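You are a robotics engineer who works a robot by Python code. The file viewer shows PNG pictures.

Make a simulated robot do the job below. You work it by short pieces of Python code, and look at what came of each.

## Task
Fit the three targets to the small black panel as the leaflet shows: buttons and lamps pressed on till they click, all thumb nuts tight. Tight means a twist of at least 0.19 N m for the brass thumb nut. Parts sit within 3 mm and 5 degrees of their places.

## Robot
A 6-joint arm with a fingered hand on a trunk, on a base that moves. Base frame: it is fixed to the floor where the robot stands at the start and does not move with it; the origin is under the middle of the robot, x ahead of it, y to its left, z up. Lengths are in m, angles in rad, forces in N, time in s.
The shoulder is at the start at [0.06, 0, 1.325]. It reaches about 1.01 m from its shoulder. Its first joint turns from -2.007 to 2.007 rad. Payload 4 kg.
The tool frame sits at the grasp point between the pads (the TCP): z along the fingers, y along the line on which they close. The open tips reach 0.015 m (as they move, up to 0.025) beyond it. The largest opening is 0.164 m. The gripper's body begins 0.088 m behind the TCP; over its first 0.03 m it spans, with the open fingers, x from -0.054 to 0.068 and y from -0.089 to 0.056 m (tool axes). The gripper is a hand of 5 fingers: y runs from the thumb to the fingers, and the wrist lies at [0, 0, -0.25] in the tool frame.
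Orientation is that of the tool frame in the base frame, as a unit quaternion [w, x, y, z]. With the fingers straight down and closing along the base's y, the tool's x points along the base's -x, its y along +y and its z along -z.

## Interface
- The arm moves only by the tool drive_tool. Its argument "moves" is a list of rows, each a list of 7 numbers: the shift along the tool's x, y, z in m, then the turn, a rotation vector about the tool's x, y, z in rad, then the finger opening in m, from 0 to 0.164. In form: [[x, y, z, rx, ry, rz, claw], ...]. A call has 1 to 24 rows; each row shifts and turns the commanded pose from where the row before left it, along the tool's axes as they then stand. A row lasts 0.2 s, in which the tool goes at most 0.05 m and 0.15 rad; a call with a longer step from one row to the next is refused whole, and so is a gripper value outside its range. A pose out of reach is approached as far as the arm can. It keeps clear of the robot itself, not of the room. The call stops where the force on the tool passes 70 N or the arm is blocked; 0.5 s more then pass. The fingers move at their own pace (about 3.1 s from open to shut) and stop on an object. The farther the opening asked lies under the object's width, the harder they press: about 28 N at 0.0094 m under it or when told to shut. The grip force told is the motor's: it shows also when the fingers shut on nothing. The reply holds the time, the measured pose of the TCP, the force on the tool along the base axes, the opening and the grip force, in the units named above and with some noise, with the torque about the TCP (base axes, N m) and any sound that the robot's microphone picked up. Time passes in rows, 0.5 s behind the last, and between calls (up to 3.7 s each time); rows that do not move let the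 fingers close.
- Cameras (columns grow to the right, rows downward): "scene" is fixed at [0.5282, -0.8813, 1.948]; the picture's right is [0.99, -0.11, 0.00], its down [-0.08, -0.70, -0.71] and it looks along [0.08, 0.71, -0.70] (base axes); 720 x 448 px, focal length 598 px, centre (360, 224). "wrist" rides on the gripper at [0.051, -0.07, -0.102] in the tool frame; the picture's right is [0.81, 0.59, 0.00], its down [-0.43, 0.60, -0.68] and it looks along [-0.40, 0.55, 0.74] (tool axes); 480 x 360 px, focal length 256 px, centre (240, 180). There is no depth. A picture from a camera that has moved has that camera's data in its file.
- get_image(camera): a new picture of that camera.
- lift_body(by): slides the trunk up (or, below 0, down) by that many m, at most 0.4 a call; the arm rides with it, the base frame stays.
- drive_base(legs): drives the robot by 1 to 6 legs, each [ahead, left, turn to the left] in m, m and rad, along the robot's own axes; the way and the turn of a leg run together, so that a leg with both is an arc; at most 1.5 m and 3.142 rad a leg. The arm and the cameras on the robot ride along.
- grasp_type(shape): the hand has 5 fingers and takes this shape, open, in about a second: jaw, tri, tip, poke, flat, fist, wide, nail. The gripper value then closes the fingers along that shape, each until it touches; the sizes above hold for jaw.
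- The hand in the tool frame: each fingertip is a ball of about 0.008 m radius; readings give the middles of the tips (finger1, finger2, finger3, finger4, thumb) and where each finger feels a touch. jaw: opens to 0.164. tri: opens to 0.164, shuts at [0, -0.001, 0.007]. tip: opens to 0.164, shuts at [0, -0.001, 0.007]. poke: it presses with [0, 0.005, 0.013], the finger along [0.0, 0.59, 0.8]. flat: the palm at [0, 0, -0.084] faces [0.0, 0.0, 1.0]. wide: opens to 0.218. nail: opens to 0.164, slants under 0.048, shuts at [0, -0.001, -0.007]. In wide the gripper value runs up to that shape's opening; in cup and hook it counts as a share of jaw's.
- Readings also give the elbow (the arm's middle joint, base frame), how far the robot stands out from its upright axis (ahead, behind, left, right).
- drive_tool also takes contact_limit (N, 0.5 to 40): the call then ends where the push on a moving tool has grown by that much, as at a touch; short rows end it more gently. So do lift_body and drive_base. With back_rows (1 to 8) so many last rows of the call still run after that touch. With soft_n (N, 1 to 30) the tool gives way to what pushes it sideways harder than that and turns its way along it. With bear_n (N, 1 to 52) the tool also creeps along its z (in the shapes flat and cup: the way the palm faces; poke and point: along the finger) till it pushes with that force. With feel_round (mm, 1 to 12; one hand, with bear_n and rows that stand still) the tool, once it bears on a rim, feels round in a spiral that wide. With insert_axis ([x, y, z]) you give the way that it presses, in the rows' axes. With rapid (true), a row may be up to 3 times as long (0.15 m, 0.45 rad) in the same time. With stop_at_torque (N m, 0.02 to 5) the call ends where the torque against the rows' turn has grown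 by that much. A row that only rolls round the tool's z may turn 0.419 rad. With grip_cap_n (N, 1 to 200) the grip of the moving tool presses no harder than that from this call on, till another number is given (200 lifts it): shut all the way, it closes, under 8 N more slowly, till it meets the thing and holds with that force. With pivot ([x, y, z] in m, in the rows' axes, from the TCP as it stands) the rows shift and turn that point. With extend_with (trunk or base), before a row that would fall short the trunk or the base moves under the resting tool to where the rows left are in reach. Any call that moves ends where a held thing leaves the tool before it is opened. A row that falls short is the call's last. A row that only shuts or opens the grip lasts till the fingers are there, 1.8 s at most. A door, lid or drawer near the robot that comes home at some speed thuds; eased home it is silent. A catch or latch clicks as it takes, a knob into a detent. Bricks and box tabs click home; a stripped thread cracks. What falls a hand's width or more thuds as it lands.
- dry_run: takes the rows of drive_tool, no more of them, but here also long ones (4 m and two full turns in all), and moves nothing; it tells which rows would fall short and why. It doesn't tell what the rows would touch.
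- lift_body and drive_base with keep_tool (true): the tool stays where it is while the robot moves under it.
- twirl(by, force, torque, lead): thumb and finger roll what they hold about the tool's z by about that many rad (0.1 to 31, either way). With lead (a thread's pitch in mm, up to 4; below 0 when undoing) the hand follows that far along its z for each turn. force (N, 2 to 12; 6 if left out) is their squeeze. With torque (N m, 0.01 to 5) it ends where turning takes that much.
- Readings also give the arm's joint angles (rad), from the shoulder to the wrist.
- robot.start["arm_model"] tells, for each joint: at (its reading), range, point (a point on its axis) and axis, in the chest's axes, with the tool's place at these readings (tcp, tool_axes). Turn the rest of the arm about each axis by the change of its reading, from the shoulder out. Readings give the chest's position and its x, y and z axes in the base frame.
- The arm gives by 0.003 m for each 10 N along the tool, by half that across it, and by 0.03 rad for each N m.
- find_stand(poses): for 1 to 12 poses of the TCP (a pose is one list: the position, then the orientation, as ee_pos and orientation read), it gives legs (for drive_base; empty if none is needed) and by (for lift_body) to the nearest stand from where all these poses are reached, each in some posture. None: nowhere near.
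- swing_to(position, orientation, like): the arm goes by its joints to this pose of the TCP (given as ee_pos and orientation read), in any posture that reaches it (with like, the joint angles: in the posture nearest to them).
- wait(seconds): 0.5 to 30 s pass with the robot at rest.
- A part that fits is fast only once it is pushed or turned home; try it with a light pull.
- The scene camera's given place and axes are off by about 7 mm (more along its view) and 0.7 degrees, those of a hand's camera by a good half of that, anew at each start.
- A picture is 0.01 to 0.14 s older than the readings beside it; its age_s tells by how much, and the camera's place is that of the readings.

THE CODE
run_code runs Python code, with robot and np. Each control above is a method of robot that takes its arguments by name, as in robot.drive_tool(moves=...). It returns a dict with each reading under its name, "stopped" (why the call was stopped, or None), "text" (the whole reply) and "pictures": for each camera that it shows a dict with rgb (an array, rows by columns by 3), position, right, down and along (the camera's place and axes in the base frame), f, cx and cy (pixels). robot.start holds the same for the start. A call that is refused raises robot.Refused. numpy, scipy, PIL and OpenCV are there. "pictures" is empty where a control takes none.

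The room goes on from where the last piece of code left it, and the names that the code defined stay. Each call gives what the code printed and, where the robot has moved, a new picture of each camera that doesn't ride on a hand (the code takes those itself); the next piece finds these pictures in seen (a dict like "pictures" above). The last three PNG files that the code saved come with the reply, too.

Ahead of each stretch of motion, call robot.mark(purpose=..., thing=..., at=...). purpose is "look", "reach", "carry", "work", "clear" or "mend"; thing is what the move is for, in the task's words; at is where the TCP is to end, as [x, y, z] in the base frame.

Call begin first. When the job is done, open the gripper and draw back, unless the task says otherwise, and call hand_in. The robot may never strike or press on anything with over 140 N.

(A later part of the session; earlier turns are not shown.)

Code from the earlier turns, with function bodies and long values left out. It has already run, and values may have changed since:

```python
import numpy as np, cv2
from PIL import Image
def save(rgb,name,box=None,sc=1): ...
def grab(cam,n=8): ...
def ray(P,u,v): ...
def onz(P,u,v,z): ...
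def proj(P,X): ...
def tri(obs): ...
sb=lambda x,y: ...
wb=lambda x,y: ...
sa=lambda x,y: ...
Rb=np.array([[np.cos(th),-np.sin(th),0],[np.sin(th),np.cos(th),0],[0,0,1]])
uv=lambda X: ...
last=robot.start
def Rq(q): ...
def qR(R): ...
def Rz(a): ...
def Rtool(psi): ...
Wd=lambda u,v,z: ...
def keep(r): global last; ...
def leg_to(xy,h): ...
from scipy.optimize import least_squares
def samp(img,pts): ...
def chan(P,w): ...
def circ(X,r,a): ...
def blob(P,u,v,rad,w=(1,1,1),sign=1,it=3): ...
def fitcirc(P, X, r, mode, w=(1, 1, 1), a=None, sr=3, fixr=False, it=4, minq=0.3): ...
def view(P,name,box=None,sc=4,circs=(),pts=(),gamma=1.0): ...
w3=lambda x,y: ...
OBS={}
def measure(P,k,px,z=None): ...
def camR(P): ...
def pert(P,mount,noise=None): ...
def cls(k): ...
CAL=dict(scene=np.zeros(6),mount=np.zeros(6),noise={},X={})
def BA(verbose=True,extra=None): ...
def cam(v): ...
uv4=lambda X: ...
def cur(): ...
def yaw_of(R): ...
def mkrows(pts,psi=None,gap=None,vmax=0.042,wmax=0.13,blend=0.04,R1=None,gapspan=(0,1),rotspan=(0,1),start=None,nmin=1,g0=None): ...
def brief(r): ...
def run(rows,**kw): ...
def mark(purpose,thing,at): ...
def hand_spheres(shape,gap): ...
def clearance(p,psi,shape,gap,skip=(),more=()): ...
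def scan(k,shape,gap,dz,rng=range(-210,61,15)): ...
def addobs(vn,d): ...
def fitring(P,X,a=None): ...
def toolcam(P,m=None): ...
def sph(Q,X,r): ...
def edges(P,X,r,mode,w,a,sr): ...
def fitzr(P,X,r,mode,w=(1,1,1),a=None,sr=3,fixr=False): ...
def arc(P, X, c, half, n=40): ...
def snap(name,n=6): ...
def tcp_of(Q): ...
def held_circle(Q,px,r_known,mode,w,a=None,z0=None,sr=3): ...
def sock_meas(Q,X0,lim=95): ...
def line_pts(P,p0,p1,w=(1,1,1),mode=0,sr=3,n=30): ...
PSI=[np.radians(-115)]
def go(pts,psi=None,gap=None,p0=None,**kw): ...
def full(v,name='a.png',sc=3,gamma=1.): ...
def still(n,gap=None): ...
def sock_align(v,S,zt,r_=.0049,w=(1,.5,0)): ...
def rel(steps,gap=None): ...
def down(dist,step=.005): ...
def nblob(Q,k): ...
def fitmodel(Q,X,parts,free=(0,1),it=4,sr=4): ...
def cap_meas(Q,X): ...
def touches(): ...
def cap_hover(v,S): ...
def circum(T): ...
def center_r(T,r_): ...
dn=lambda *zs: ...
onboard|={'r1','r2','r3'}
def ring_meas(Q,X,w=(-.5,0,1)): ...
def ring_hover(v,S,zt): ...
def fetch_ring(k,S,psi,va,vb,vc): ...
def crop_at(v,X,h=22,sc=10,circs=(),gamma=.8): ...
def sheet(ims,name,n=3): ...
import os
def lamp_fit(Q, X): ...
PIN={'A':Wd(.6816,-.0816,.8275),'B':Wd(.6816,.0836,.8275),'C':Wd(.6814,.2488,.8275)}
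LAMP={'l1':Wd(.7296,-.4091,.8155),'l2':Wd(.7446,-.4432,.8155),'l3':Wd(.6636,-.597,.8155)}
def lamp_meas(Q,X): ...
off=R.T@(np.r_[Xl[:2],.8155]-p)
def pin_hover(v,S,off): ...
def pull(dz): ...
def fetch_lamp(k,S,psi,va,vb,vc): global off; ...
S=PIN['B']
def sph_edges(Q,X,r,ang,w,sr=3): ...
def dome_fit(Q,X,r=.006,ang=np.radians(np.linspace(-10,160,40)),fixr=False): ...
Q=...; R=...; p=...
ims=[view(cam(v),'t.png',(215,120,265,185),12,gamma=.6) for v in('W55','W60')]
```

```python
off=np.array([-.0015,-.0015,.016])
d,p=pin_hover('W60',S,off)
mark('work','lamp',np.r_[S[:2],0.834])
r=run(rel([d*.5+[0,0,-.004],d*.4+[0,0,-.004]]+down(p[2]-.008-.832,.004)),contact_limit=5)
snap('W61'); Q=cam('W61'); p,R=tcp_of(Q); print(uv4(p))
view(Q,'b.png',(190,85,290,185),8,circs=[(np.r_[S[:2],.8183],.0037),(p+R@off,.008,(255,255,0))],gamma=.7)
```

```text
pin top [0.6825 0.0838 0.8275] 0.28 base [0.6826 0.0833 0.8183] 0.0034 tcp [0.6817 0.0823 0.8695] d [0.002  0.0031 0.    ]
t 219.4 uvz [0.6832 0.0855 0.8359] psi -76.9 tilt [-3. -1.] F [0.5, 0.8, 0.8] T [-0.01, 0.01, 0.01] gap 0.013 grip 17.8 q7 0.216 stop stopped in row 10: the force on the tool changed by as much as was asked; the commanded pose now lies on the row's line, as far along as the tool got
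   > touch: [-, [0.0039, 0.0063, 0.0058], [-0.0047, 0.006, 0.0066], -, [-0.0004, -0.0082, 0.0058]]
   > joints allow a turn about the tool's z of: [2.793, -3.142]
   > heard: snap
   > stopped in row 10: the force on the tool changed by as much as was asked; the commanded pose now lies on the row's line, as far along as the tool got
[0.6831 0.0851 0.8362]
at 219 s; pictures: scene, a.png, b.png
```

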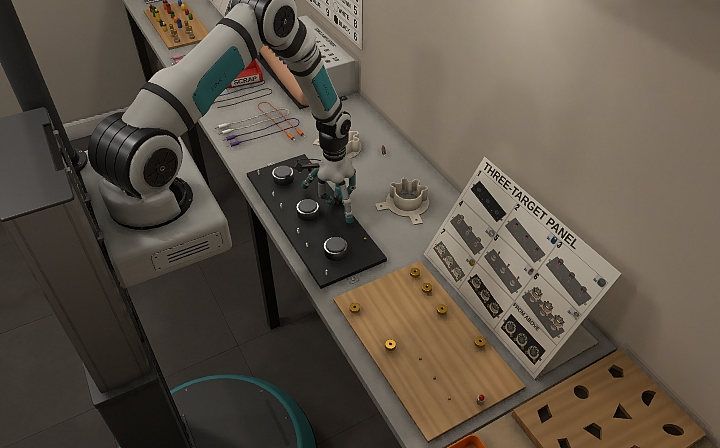

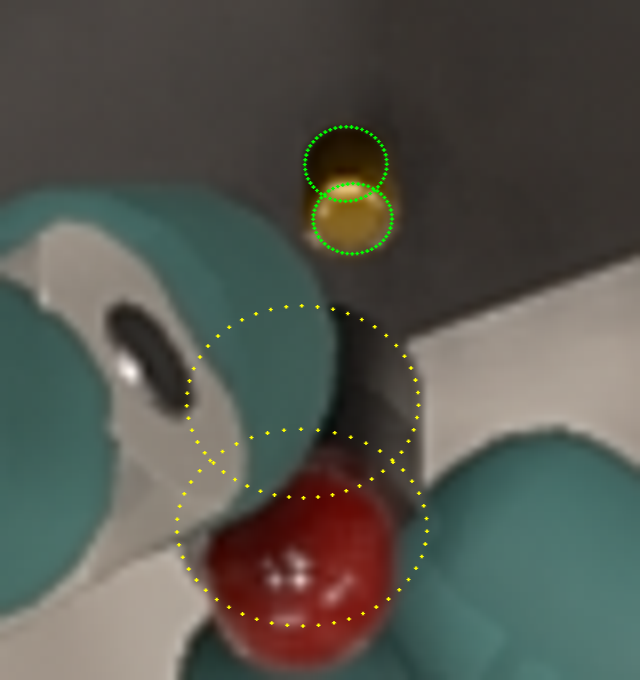

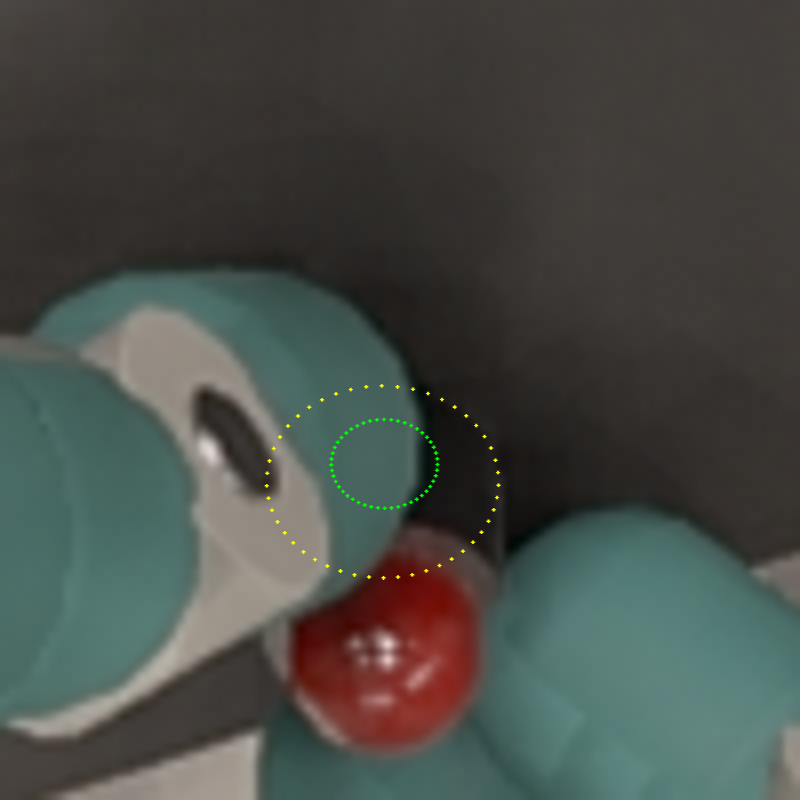

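```python
assert pull(.003)
def fetch_lamp(k,S,psi,va,vb,vc):
    global off
    mark('clear','lamp',cur()[0]+[0,0,.02]); run(still(1,.026)); p=cur()[0]; X=LAMP[k]
    mark('reach','lamp',X+[0,0,.017])
    go([p+[0,0,.06],X+[0,0,.082],X+[0,0,.065]],psi=psi,p0=p,blend=.03,tail=dn(.006,.004))
    snap(va); Q=cam(va); p,R=tcp_of(Q); Xl=lamp_meas(Q,X); print(uv4(X),uv4(p)); view(Q,'c.png',(120,40,360,260),3,circs=[(Xl,.008),(Xl+[0,0,.014],.008)])
    assert np.linalg.norm(Xl-X)<.003
    tgt=np.r_[Xl[:2],.832]
    go([tgt+[0,0,.02],tgt],p0=p,vmax=.016,tail=still(3,.004),grip_cap_n=18)
    assert len(touches())==3 and last['grasp_force']>8
    snap(vb); Q=cam(vb); p,R=tcp_of(Q)
    Xh,r_=dome_fit(Q,np.r_[p[:2],.8325]); Xh=Xh-[0,0,.017]; off=R.T@(Xh-p); print('in tool',off.round(4),(R.T@(Xl-p)).round(4),r_)
    view(Q,'b.png',(200,95,280,180),8,circs=[(Xh,.008),(Xh+[0,0,.014],.008)])
    onboard.discard(k)
    mark('carry','lamp',np.r_[S[:2],0.837])
    T=np.r_[S[:2],0.883]-Rtool(PSI[0])@[off[0],off[1],0]+Wd(-.001,0,0)
    go([p+[0,0,.075],np.r_[T[:2],0.905],T],p0=p,blend=.035,tail=dn(.006,.005,.003,.002))
    snap(vc); return pin_hover(vc,S,off)
S=PIN['A']; d,p=fetch_lamp('l3',S,-77,'W62','W63','W64')
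```

```text
t 220.2 uvz [0.6825 0.0855 0.8364] psi -76.9 tilt [-3. -1.] F [0.4, 0.3, -5.0] T [0.03, 0.01, -0.02] gap 0.013 grip 17.6 q7 0.215 stop None
   > mean force: [-0.19, 0.03, -4.75]
   > touch: [-, [0.0044, 0.006, 0.0051], [-0.0055, 0.0058, 0.0062], -, [0.0002, -0.0079, 0.0061]]
   > joints allow a turn about the tool's z of: [2.793, -3.142]
t 222.6 uvz [0.683  0.0855 0.8363] psi -76.9 tilt [-3. -1.] F [0.9, 0.8, 0.2] T [-0.04, -0.02, -0.03] gap 0.0259 grip 0.1 q7 0.215 stop None
   > mean force: [-0.62, -0.11, -0.09]
   > joints allow a turn about the tool's z of: [2.793, -3.142]
t 228.3 uvz [ 0.6624 -0.5966  0.8716] psi -76.9 tilt [-4.  2.] F [-0.1, -0.2, 0.4] T [0.0, -0.02, -0.04] gap 0.0263 grip 0.1 q7 -1.0 stop None
   > joints allow a turn about the tool's z of: [4.014, -1.92]
lamp base [ 0.6634 -0.5971  0.8155] 0.1
[ 0.6636 -0.597   0.8155] [ 0.6621 -0.5964  0.8718]
t 231.5 uvz [ 0.6631 -0.5975  0.8317] psi -76.8 tilt [-3.  4.] F [0.8, 0.5, 0.0] T [0.03, -0.01, 0.0] gap 0.0122 grip 18.3 q7 -1.002 stop None
   > mean force: [0.06, 0.19, 0.13]
   > touch: [-, [0.0033, 0.0074, 0.0058], [-0.0053, 0.0065, 0.0051], -, [-0.0015, -0.007, 0.0066]]
   > joints allow a turn about the tool's z of: [4.014, -1.92]
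in tool [-0.0019  0.001   0.0168] [0.0001 0.0005 0.0168] 0.006128233976246038
t 236.8 uvz [ 0.6818 -0.0798  0.8686] psi -76.8 tilt [0. 0.] F [0.4, -0.8, 0.1] T [0.02, -0.01, -0.02] gap 0.0128 grip 18.0 q7 -0.096 stop None
   > touch: [-, [0.0044, 0.0065, 0.0061], [-0.0045, 0.0075, 0.0063], -, [-0.0017, -0.0067, 0.0057]]
   > joints allow a turn about the tool's z of: [3.142, -2.793]
pin top [ 0.6826 -0.0805  0.8275] 0.25 base [ 0.6829 -0.0812  0.8183] 0.0035 tcp [ 0.6812 -0.0796  0.8685] d [0.0002 0.0005 0.    ]
at 237 s; pictures: scene, c.png, b.png, a.png
```

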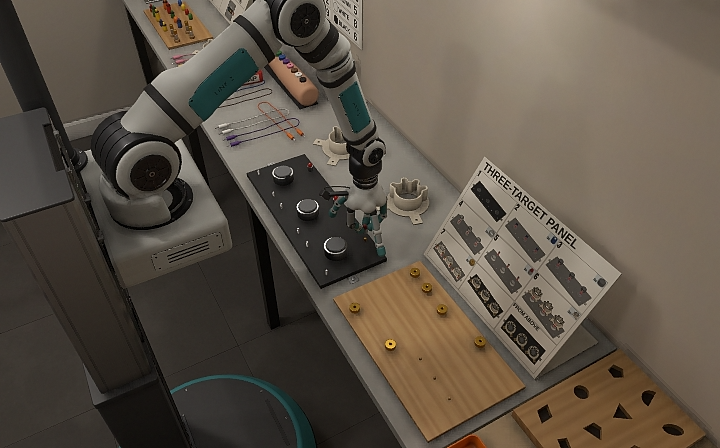

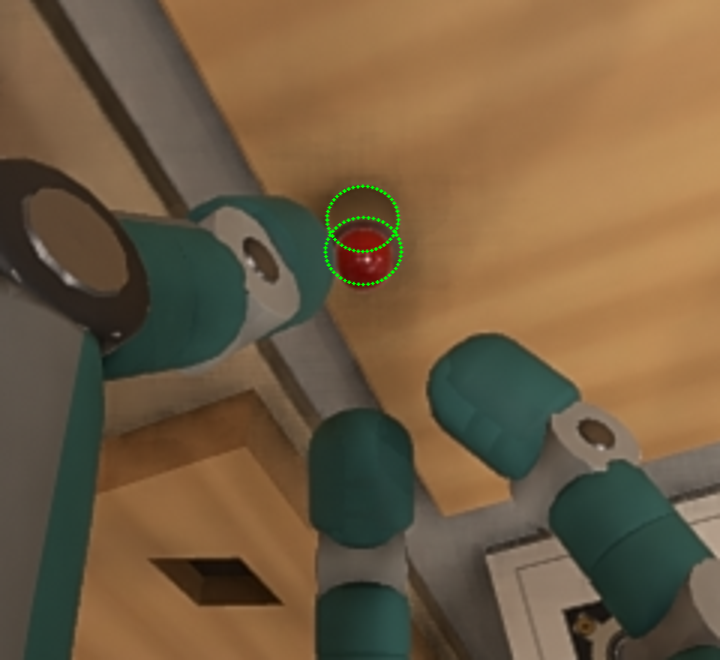

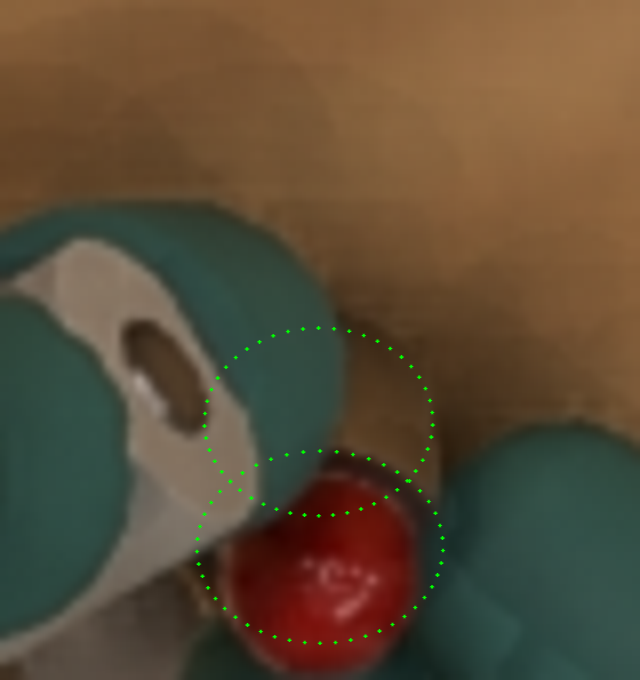

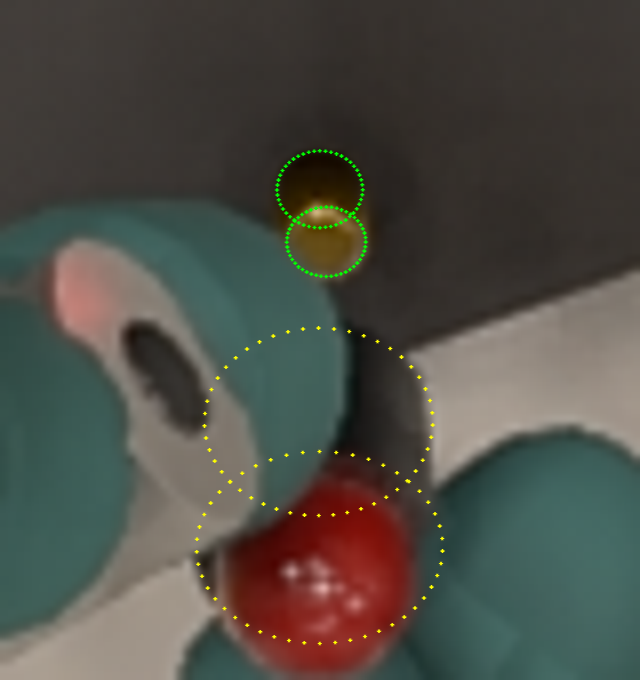

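```python
off=np.array([-.0015,.0003,.0168]); d,p=pin_hover('W64',S,off)
mark('work','lamp',np.r_[S[:2],0.835])
r=run(rel([d+[0,0,-.004]]+down(p[2]-.004-.832,.004)),contact_limit=6)
snap('W65'); Q=cam('W65'); p,R=tcp_of(Q); print(uv4(p))
if 'snap' not in r['text'] and p[2]<.840:
    r=run(rel(down(.006,.0015)),contact_limit=12)
view(Q,'b.png',(190,85,290,185),8,circs=[(np.r_[S[:2],.8183],.0037),(p+R@off,.008,(255,255,0))],gamma=.7)
```

```text
pin top [ 0.6826 -0.0805  0.8275] 0.25 base [ 0.6829 -0.0812  0.8183] 0.0035 tcp [ 0.6812 -0.0796  0.8685] d [0.0009 0.0002 0.    ]
t 239.6 uvz [ 0.6827 -0.0801  0.835 ] psi -76.8 tilt [-2.  1.] F [-1.6, -0.2, 1.5] T [-0.01, 0.01, -0.01] gap 0.0127 grip 17.8 q7 -0.096 stop stopped in row 10: the force on the tool changed by as much as was asked; the commanded pose now lies on the row's line, as far along as the tool got
   > touch: [-, [0.0042, 0.0071, 0.0056], [-0.005, 0.0072, 0.0066], -, [-0.0006, -0.007, 0.0055]]
   > joints allow a turn about the tool's z of: [3.142, -2.793]
   > heard: snap
   > stopped in row 10: the force on the tool changed by as much as was asked; the commanded pose now lies on the row's line, as far along as the tool got
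[ 0.6826 -0.0803  0.8349]
at 240 s; pictures: scene, a.png, b.png
```

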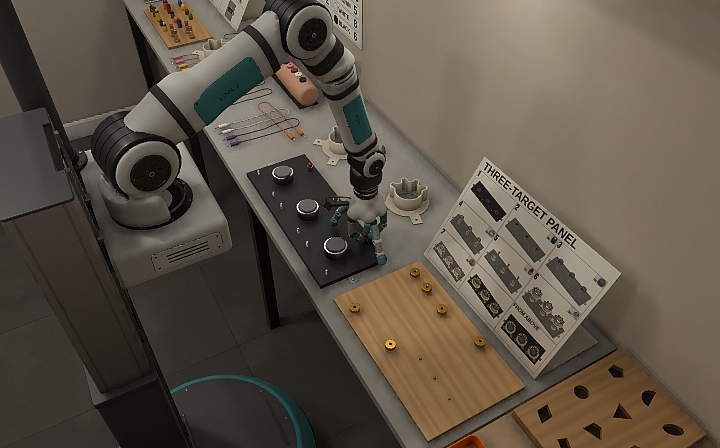

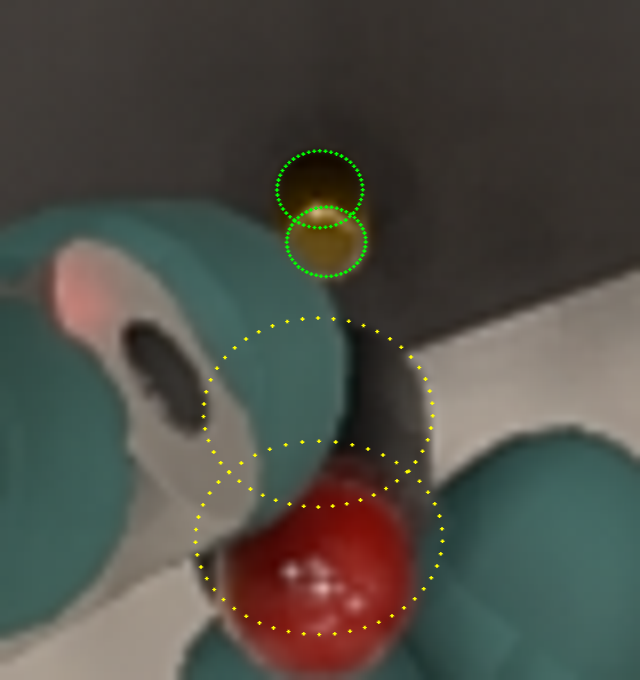

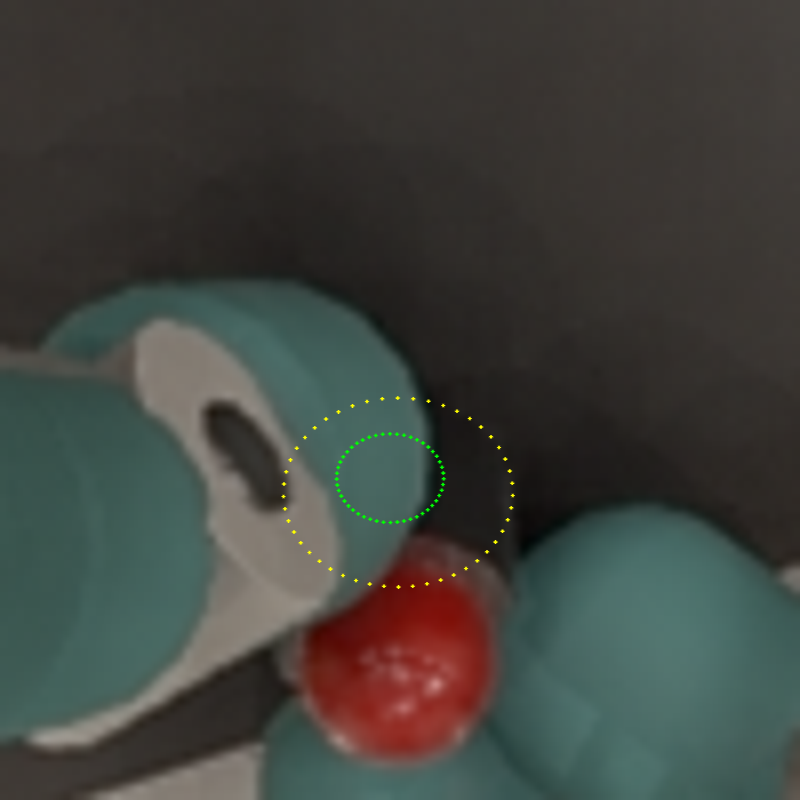

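```python
print(pull(.003))
snap('W66')
ims=[view(cam(v),'t.png',None,2) for v in('W64','W60','W55','W17')]; sheet(ims,'a.png',2); os.remove('t.png')
# top-down views from the scene camera
def topview(Q,c,z,half=.09,res=.00025):
    g=np.arange(-half,half,res); U,V=np.meshgrid(c[0]-g,c[1]-g,indexing='ij')
    P3=np.stack([U,V,0*U+z],-1)@Rb.T; px=proj(Q,P3.reshape(-1,3)).reshape(len(g),len(g),2).astype(np.float32)-.5
    return np.clip(cv2.remap(Q['rgb'].astype(np.float32),px[...,0],px[...,1],cv2.INTER_CUBIC),0,255).astype(np.uint8)
Q=cam('S0'); sheet([topview(Q,c,.8073,.1,.0004) for c in((.87,0),(.82,.315),(.665,1.03))],'b.png',3)
```

```text
t 240.5 uvz [ 0.6823 -0.0802  0.8354] psi -76.8 tilt [0. 0.] F [1.6, 1.6, -2.3] T [-0.01, 0.01, 0.02] gap 0.0127 grip 18.2 q7 -0.098 stop None
   > mean force: [0.71, 1.93, -2.04]
   > touch: [-, [0.0039, 0.0073, 0.0056], [-0.0057, 0.0069, 0.0054], -, [-0.0009, -0.007, 0.0061]]
   > joints allow a turn about the tool's z of: [3.142, -2.793]
True
at 241 s; pictures: scene, a.png, b.png
```

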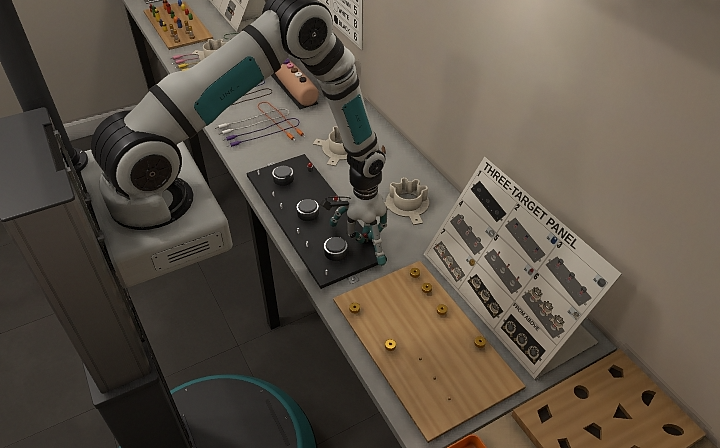

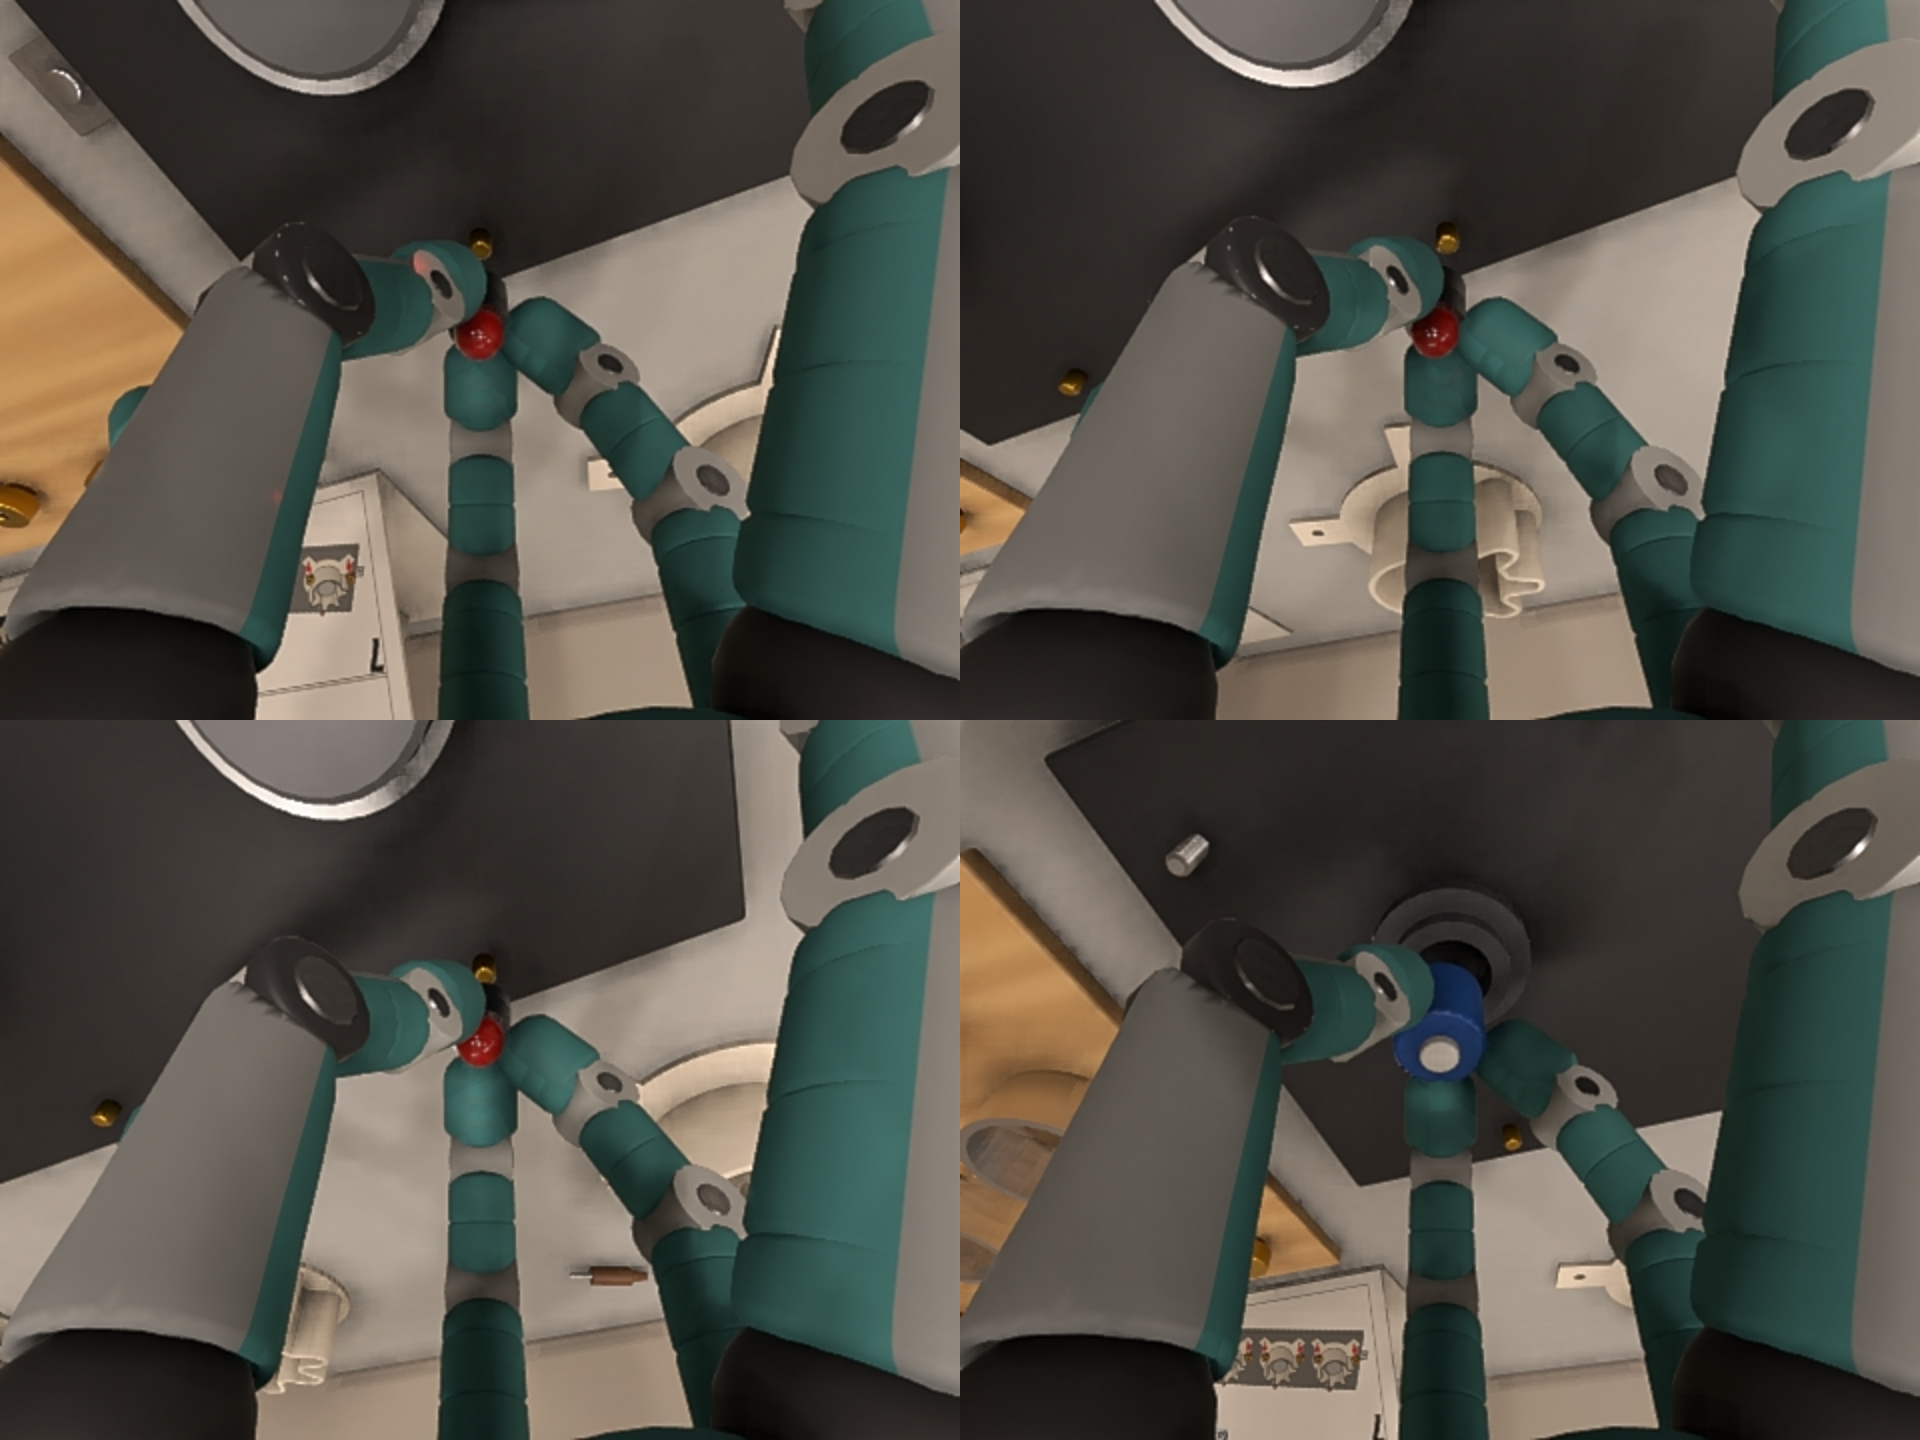

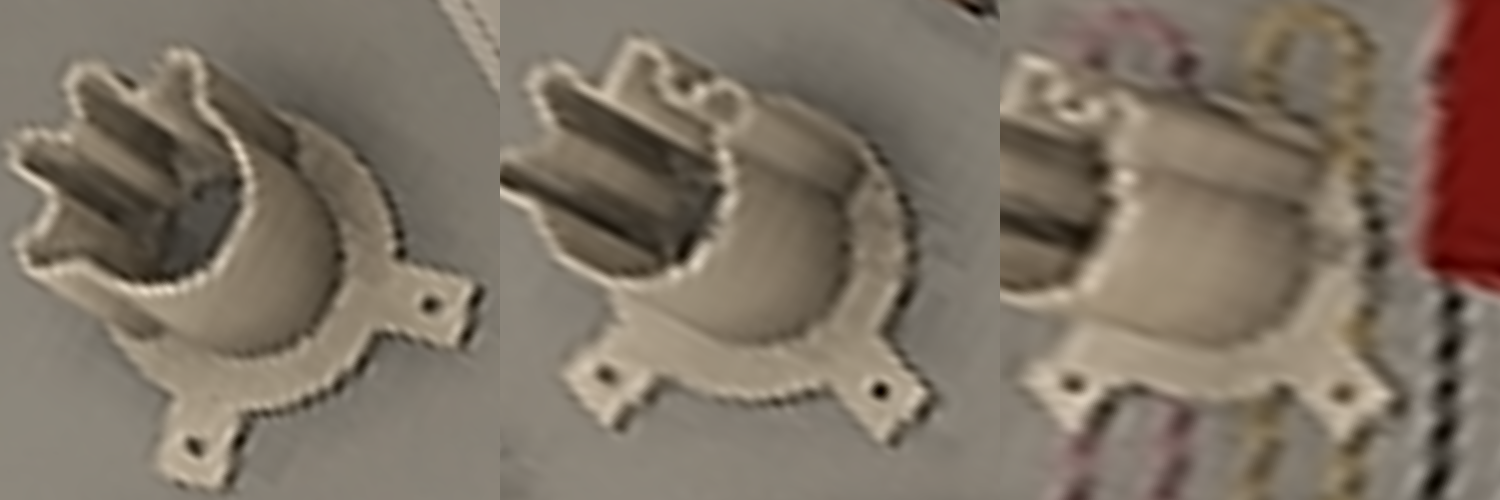

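```python
mark('clear','lamp',cur()[0]+[0,0,.02]); run(still(1,.028)); p=cur()[0]
mark('reach','target housing',Wd(.8585,-.002,.85))
go([p+[0,0,.075],Wd(.785,-.012,.945)],psi=-59,gap=.115,p0=p,blend=.05,gapspan=(.3,1),rotspan=(.15,1),vmax=.022)
snap('W67',8); Q=cam('W67'); p,R=tcp_of(Q); print(uv4(p),last['fingertips'])
view(Q,'a.png',None,3,pts=[proj(Q,CAL['X'][k]) for k in('h1a','h1b')])
```

```text
t 242.0 uvz [ 0.681  -0.0798  0.8369] psi -76.8 tilt [0. 0.] F [0.4, -0.2, 0.3] T [0.01, -0.05, -0.02] gap 0.0283 grip 0.1 q7 -0.096 stop None
   > mean force: [0.57, 0.66, -0.5]
   > joints allow a turn about the tool's z of: [3.142, -2.793]
t 244.9 uvz [ 0.785  -0.0112  0.9449] psi -58.8 tilt [-4.  1.] F [0.0, -0.3, 0.3] T [0.0, -0.01, 0.0] gap 0.0839 grip 0.1 q7 -0.319 stop None
   > joints allow a turn about the tool's z of: [3.316, -2.618]
[ 0.7847 -0.0116  0.9445] [[0.1134, -0.0356, -0.0112], [0.0284, 0.0398, 0.007], [-0.0298, 0.0406, 0.0072], [-0.113, -0.036, -0.0106], [0.0002, -0.0507, 0.006]]
at 245 s; pictures: scene, a.png
```

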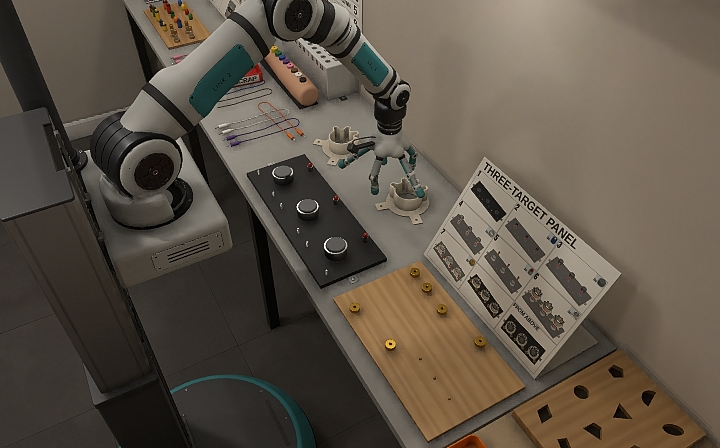

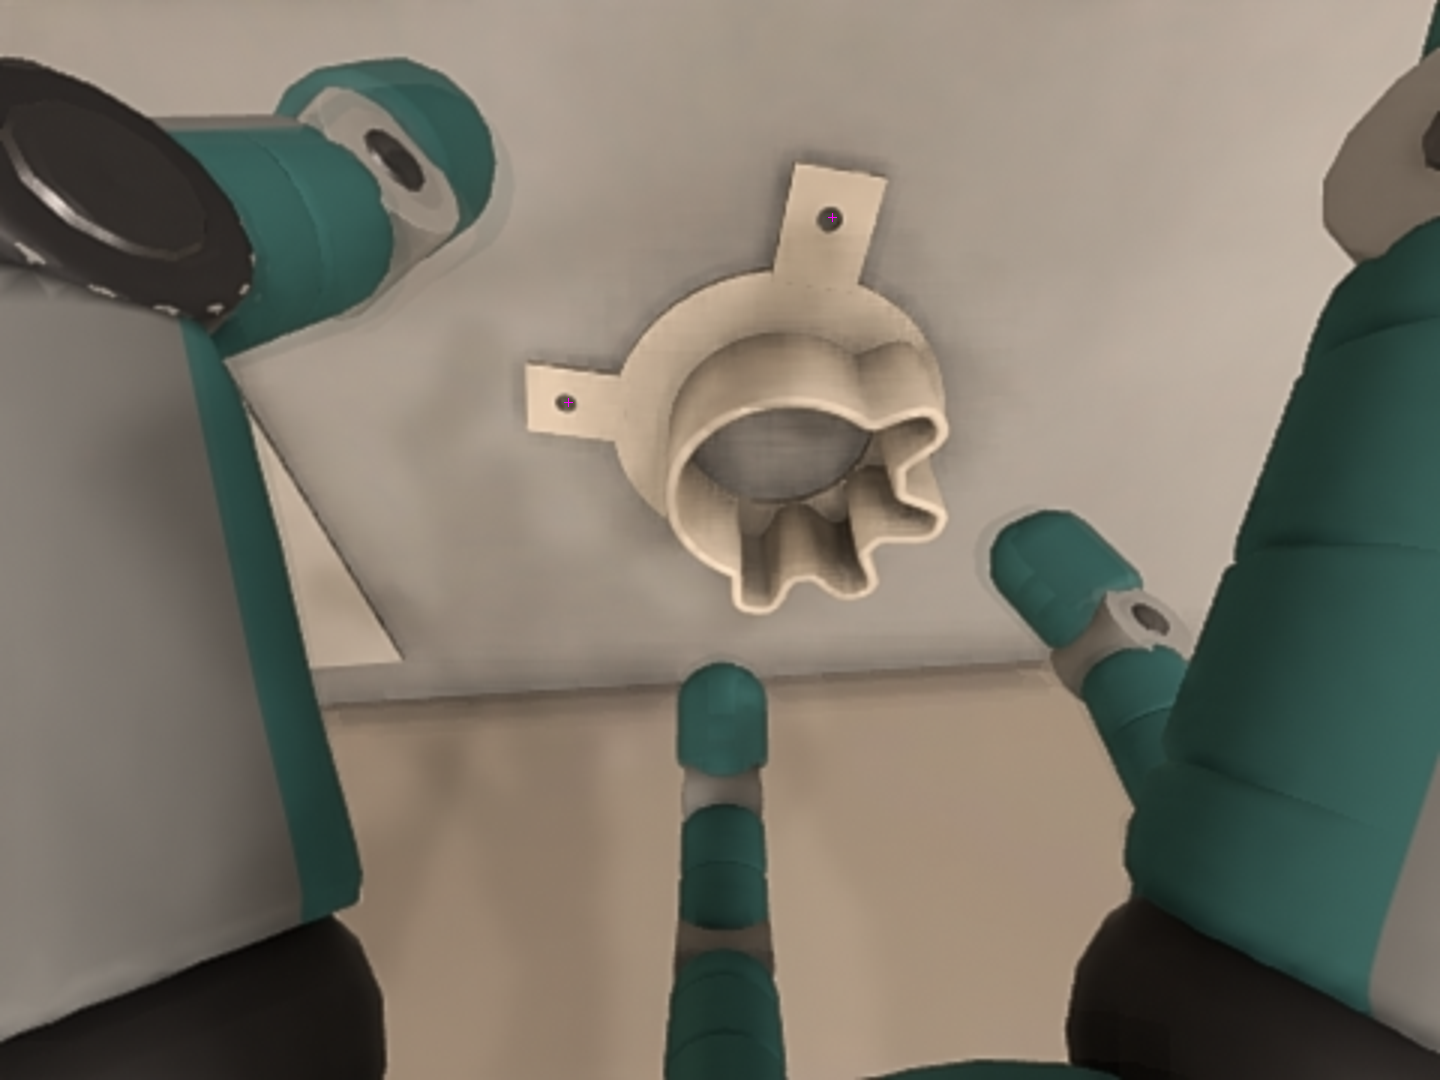

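```python
snap('W67',6); Q=cam('W67')
for k in('h1a','h1b'):
    o=fitcirc(Q,CAL['X'][k],.0035,-1,sr=2.5); OBS['W67',k]=o['px']; print(k,uv4(o['X']),o['r'],o['rms'])
for v in('W60','W17'):
    o=fitcirc(cam(v),CAL['X']['h1b'],.0035,-1,sr=2.5); print(v,uv4(o['X']),o['r'],o['rms'])
BA(False); Q=cam('W67'); a_,b_=CAL['X']['h1a'],CAL['X']['h1b']; print(uv4(a_),uv4(b_),np.linalg.norm(a_-b_),CAL['mount'])
ey=(a_-b_)/np.linalg.norm(a_-b_); ex=np.cross(ey,[0,0,1]); mid=(a_+b_)/2
c0=mid+.055*ex
fl=fitcirc(Q,c0,.058,1,a=np.r_[arc(Q,c0,.85,18),arc(Q,c0,-.85,18)],sr=6); print('flange',uv4(fl['X']),fl['r'],fl['rms'],(fl['X']-mid)@ex,(fl['X']-mid)@ey)
c0=mid+((fl['X']-mid)@ex)*ex
hang=np.arctan2(ex[1],ex[0]); ab=hang+np.pi+np.radians(np.linspace(-95,95,60))
for z in(.845,.85,.855):
    X=onz(Q,*w3(790,497),z); t=fitcirc(Q,X,.036,2,a=ab,sr=5); print(z,'top ridge',(t['X']-c0)@ex,(t['X']-c0)@ey,t['r'],t['rms'])
Image.fromarray(np.hstack([topview(Q,uv4(c0),.8073,.11,.0003),topview(Q,uv4(c0),.852,.11,.0003)])).save('a.png')
ims=[]
for v in('W17','W18','W13','W14','W27','W29'):
    S=CAL['X']['A' if v in('W17','W18') else 'B']; X=S+Wd(-.055,-.055,0); ims.append(crop_at(v,X,22,8,circs=[(np.r_[X[:2],.8178],.003),(np.r_[X[:2],.8338],.003)]))
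sheet(ims,'b.png'); os.remove('t.png')
```

```text
h1a [0.7919 0.0213 0.8073] 0.0037737341845235427 0.10159700729112199
h1b [ 0.8485 -0.0733  0.8073] 0.0036727503525992916 0.017868725242427504
W60 [ 0.8494 -0.0734  0.8073] 0.0035239595901581516 0.096358944938077
W17 [ 0.849  -0.0743  0.8073] 0.00356940210582855 0.012512486247161492
[0.7915 0.0218 0.8076] [ 0.8479 -0.0726  0.8076] 0.10999758170997243 [ 0.00020229 -0.00055572  0.00720957 -0.00074444  0.00294992  0.00394801]
flange [0.8672 0.0028 0.8076] 0.06112551879239462 0.09771649078552475 0.05524164601748178 -0.0002268404117394761
0.845 top ridge 0.0029876548299322646 -0.0015910474815612884 0.038592114363302815 0.1743945723015719
0.85 top ridge -0.0006884917214248445 0.0003966969698988441 0.037655660132115694 0.19109227151461072
0.855 top ridge -0.004374461382744676 0.0023618308440764377 0.036698249031209045 0.19189089126508146
at 245 s; pictures: a.png, b.png
```

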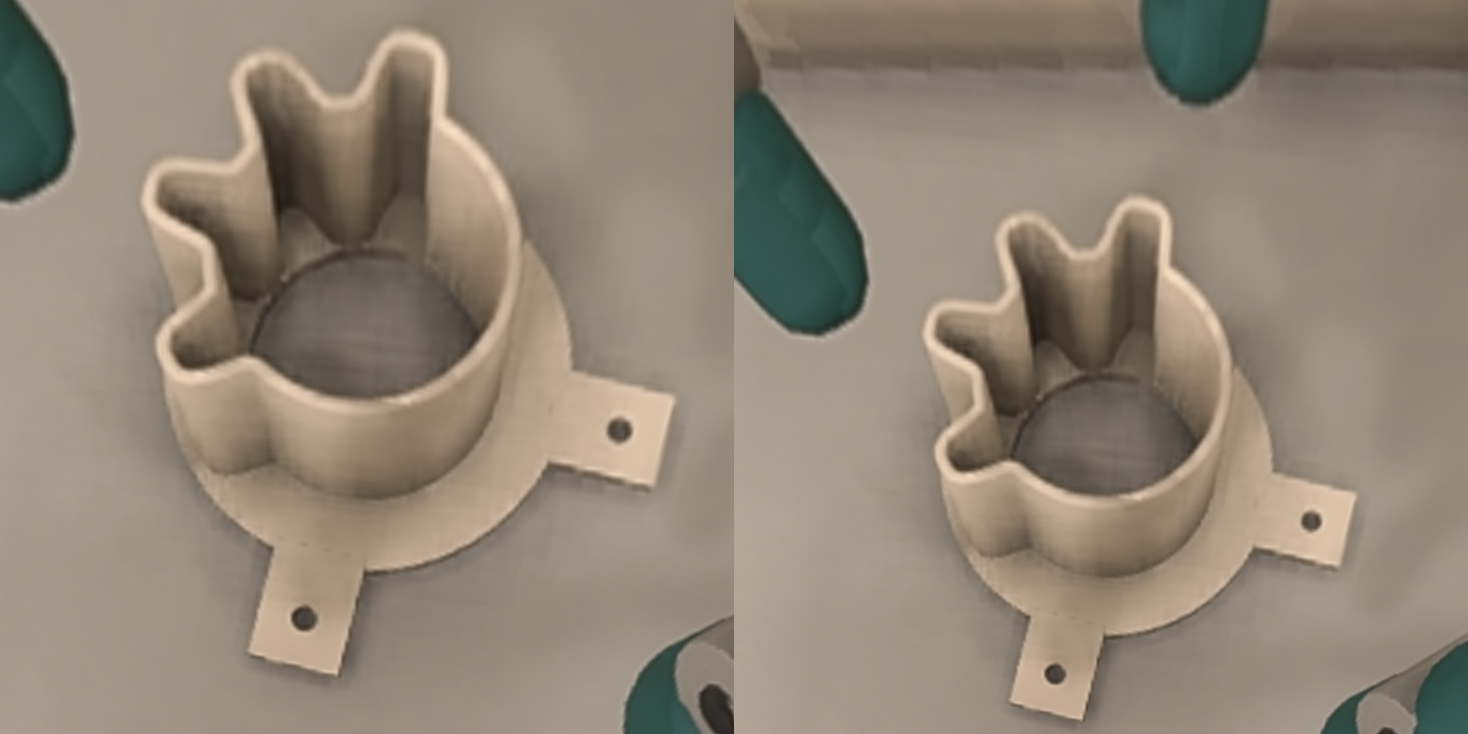

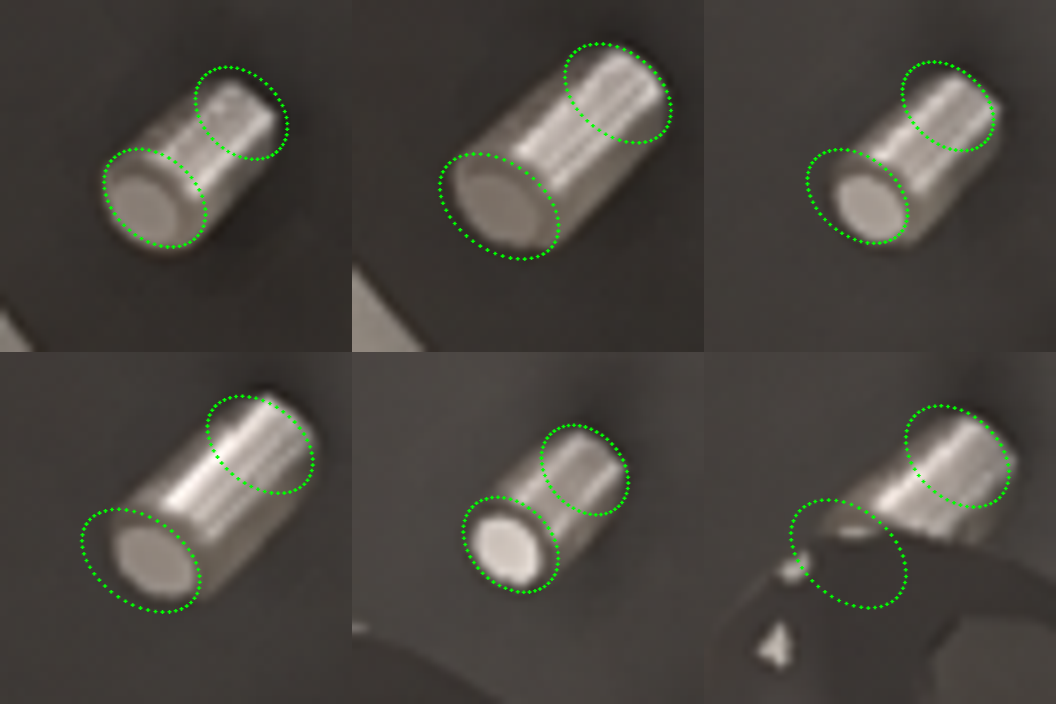

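```python
print('wall',uv4(onz(Q,*w3(600,692),.805)))
HC=mid+.055*ex; hdir=np.arctan2(*(uv4(ex*100)[[1,0]])); print(uv4(HC),np.degrees(hdir))
ps=np.degrees(hdir)-50
tgt=np.r_[HC[:2],.846]+Rtool(np.radians(ps))@[0,.003,0]
print(robot.dry_run(moves=mkrows([tgt+[0,0,.05],tgt],psi=np.radians(ps),gap=.118,start=(p,Rtool(PSI[0])),vmax=.03))['text'])
p,R=tcp_of(Q)
mark('reach','target housing',tgt)
go([tgt+[0,0,.06],tgt+[0,0,.012]],psi=ps,gap=.118,p0=p,vmax=.03,rotspan=(0,.7),gapspan=(0,.01),blend=.04,tail=[[0,0,z,0,0,0,.118] for z in(.006,.004,.002)])
snap('W68'); Q=cam('W68'); p,R=tcp_of(Q); print(uv4(p),uv4(tgt),last['fingertips'])
view(Q,'a.png',None,3,pts=[proj(Q,CAL['X'][k]) for k in('h1a','h1b')])
```

```text
wall [ 1.0222 -0.0952  0.805 ]
[0.8669 0.0029 0.8076] 30.88903849139116
every row is in reach
fingertips at the last pose, as now bent (base frame): [[0.688, 0.301, 0.857], [0.758, 0.394, 0.839], [0.831, 0.399, 0.839], [0.913, 0.316, 0.857], [0.802, 0.281, 0.839]]
t 248.5 uvz [0.8698 0.0056 0.8473] psi -19.4 tilt [-0.  6.] F [0.2, 0.8, -1.0] T [0.01, 0.0, -0.03] gap 0.1171 grip 0.1 q7 -1.016 stop None
   > joints allow a turn about the tool's z of: [4.014, -1.92]
[0.8693 0.0052 0.8476] [0.8679 0.0057 0.846 ] [[0.1134, -0.0356, -0.0112], [0.039, 0.0547, 0.0061], [-0.0391, 0.0538, 0.0072], [-0.113, -0.036, -0.0106], [-0.0001, -0.0663, 0.0067]]
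at 249 s; pictures: scene, a.png
```

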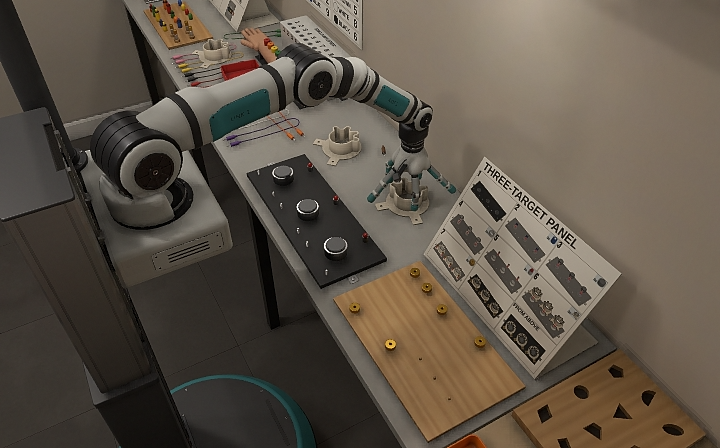

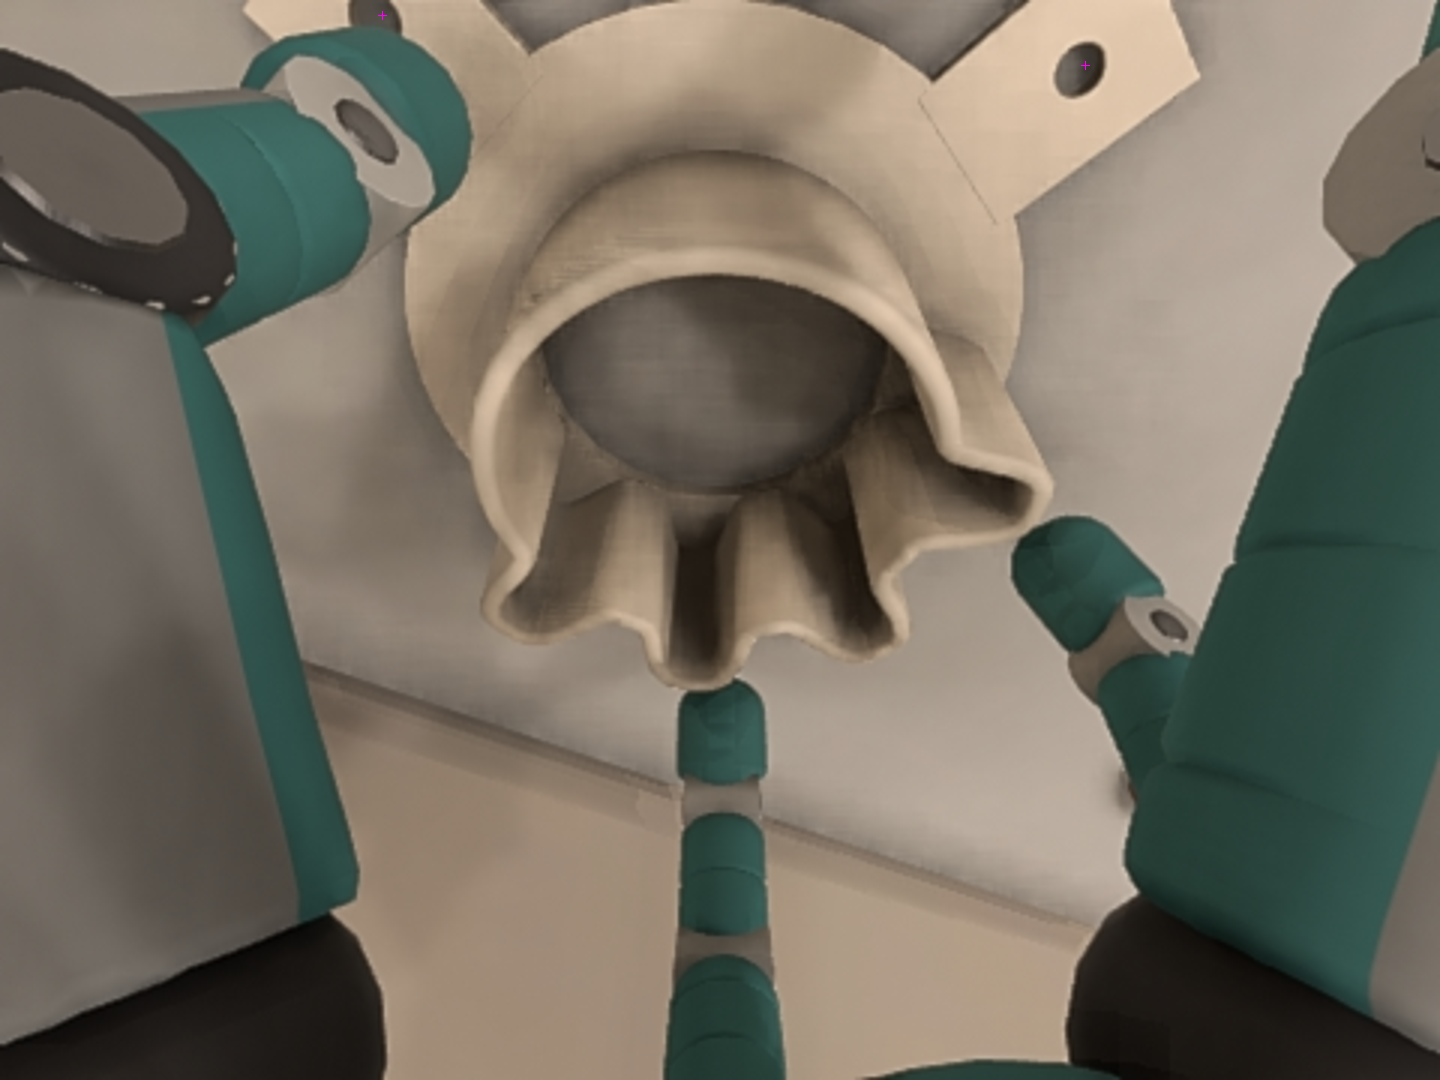

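```python
def trace(Q,c,z,hang,angs):
    im=chan(Q,(1,1,1)); rr=np.arange(.030,.064,.0002); out=[]
    for a in angs:
        P3=np.r_[c[:2],z]+rr[:,None]*np.array([np.cos(hang+a),np.sin(hang+a),0]); val=samp(im,proj(Q,P3)); k=7
        g=2*val[k:-k]-val[:-2*k]-val[2*k:]; out.append(rr[k+g.argmax()])
    return np.array(out)
angs=np.radians(np.arange(-180,180,1.))
Q7=cam('W67'); r7=trace(Q7,HC,.849,hang,angs)
print([(int(round(np.degrees(a))),round(float(x)*1e3,1)) for a,x in zip(angs,r7) if -75<np.degrees(a)<120 and int(round(np.degrees(a)))%3==0])
I=topview(Q,uv4(HC),.849,.075,.0002)
for a,x in zip(angs,r7):
    U=uv4(HC)[:2]+x*np.array([np.cos(hdir+a),np.sin(hdir+a)]); cv2.circle(I,(int((uv4(HC)[1]-U[1]+.075)/.0002),int((uv4(HC)[0]-U[0]+.075)/.0002)),1,(0,255,0),-1)
for t in np.array(last['fingertips'])[[1,2,4]]:
    U=uv4(p+R@t); cv2.circle(I,(int((uv4(HC)[1]-U[1]+.075)/.0002),int((uv4(HC)[0]-U[0]+.075)/.0002)),35,(255,0,255),1)
Image.fromarray(I).save('a.png')
```

```text
[(-72, 37.8), (-69, 38.0), (-66, 38.0), (-63, 38.0), (-60, 36.8), (-57, 41.4), (-54, 51.6), (-51, 53.4), (-48, 54.0), (-45, 54.2), (-42, 53.8), (-39, 52.6), (-36, 49.8), (-33, 46.8), (-30, 39.6), (-27, 37.4), (-24, 37.2), (-21, 37.2), (-18, 37.8), (-15, 40.4), (-12, 46.4), (-9, 49.8), (-6, 52.8), (-3, 54.0), (0, 54.2), (3, 53.0), (6, 48.4), (9, 41.8), (12, 37.4), (15, 37.8), (18, 32.2), (21, 37.6), (24, 37.8), (27, 37.8), (30, 42.8), (33, 50.2), (36, 53.8), (39, 54.6), (42, 54.6), (45, 54.4), (48, 53.8), (51, 43.6), (54, 39.2), (57, 37.6), (60, 37.2), (63, 38.4), (66, 38.6), (69, 38.8), (72, 39.0), (75, 35.2), (78, 35.6), (81, 52.2), (84, 55.2), (87, 54.2), (90, 54.2), (93, 53.2), (96, 50.4), (99, 61.0), (102, 39.2), (105, 37.8), (108, 37.4), (111, 37.4), (114, 37.4), (117, 37.6), (120, 37.6)]
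at 249 s; pictures: a.png
```

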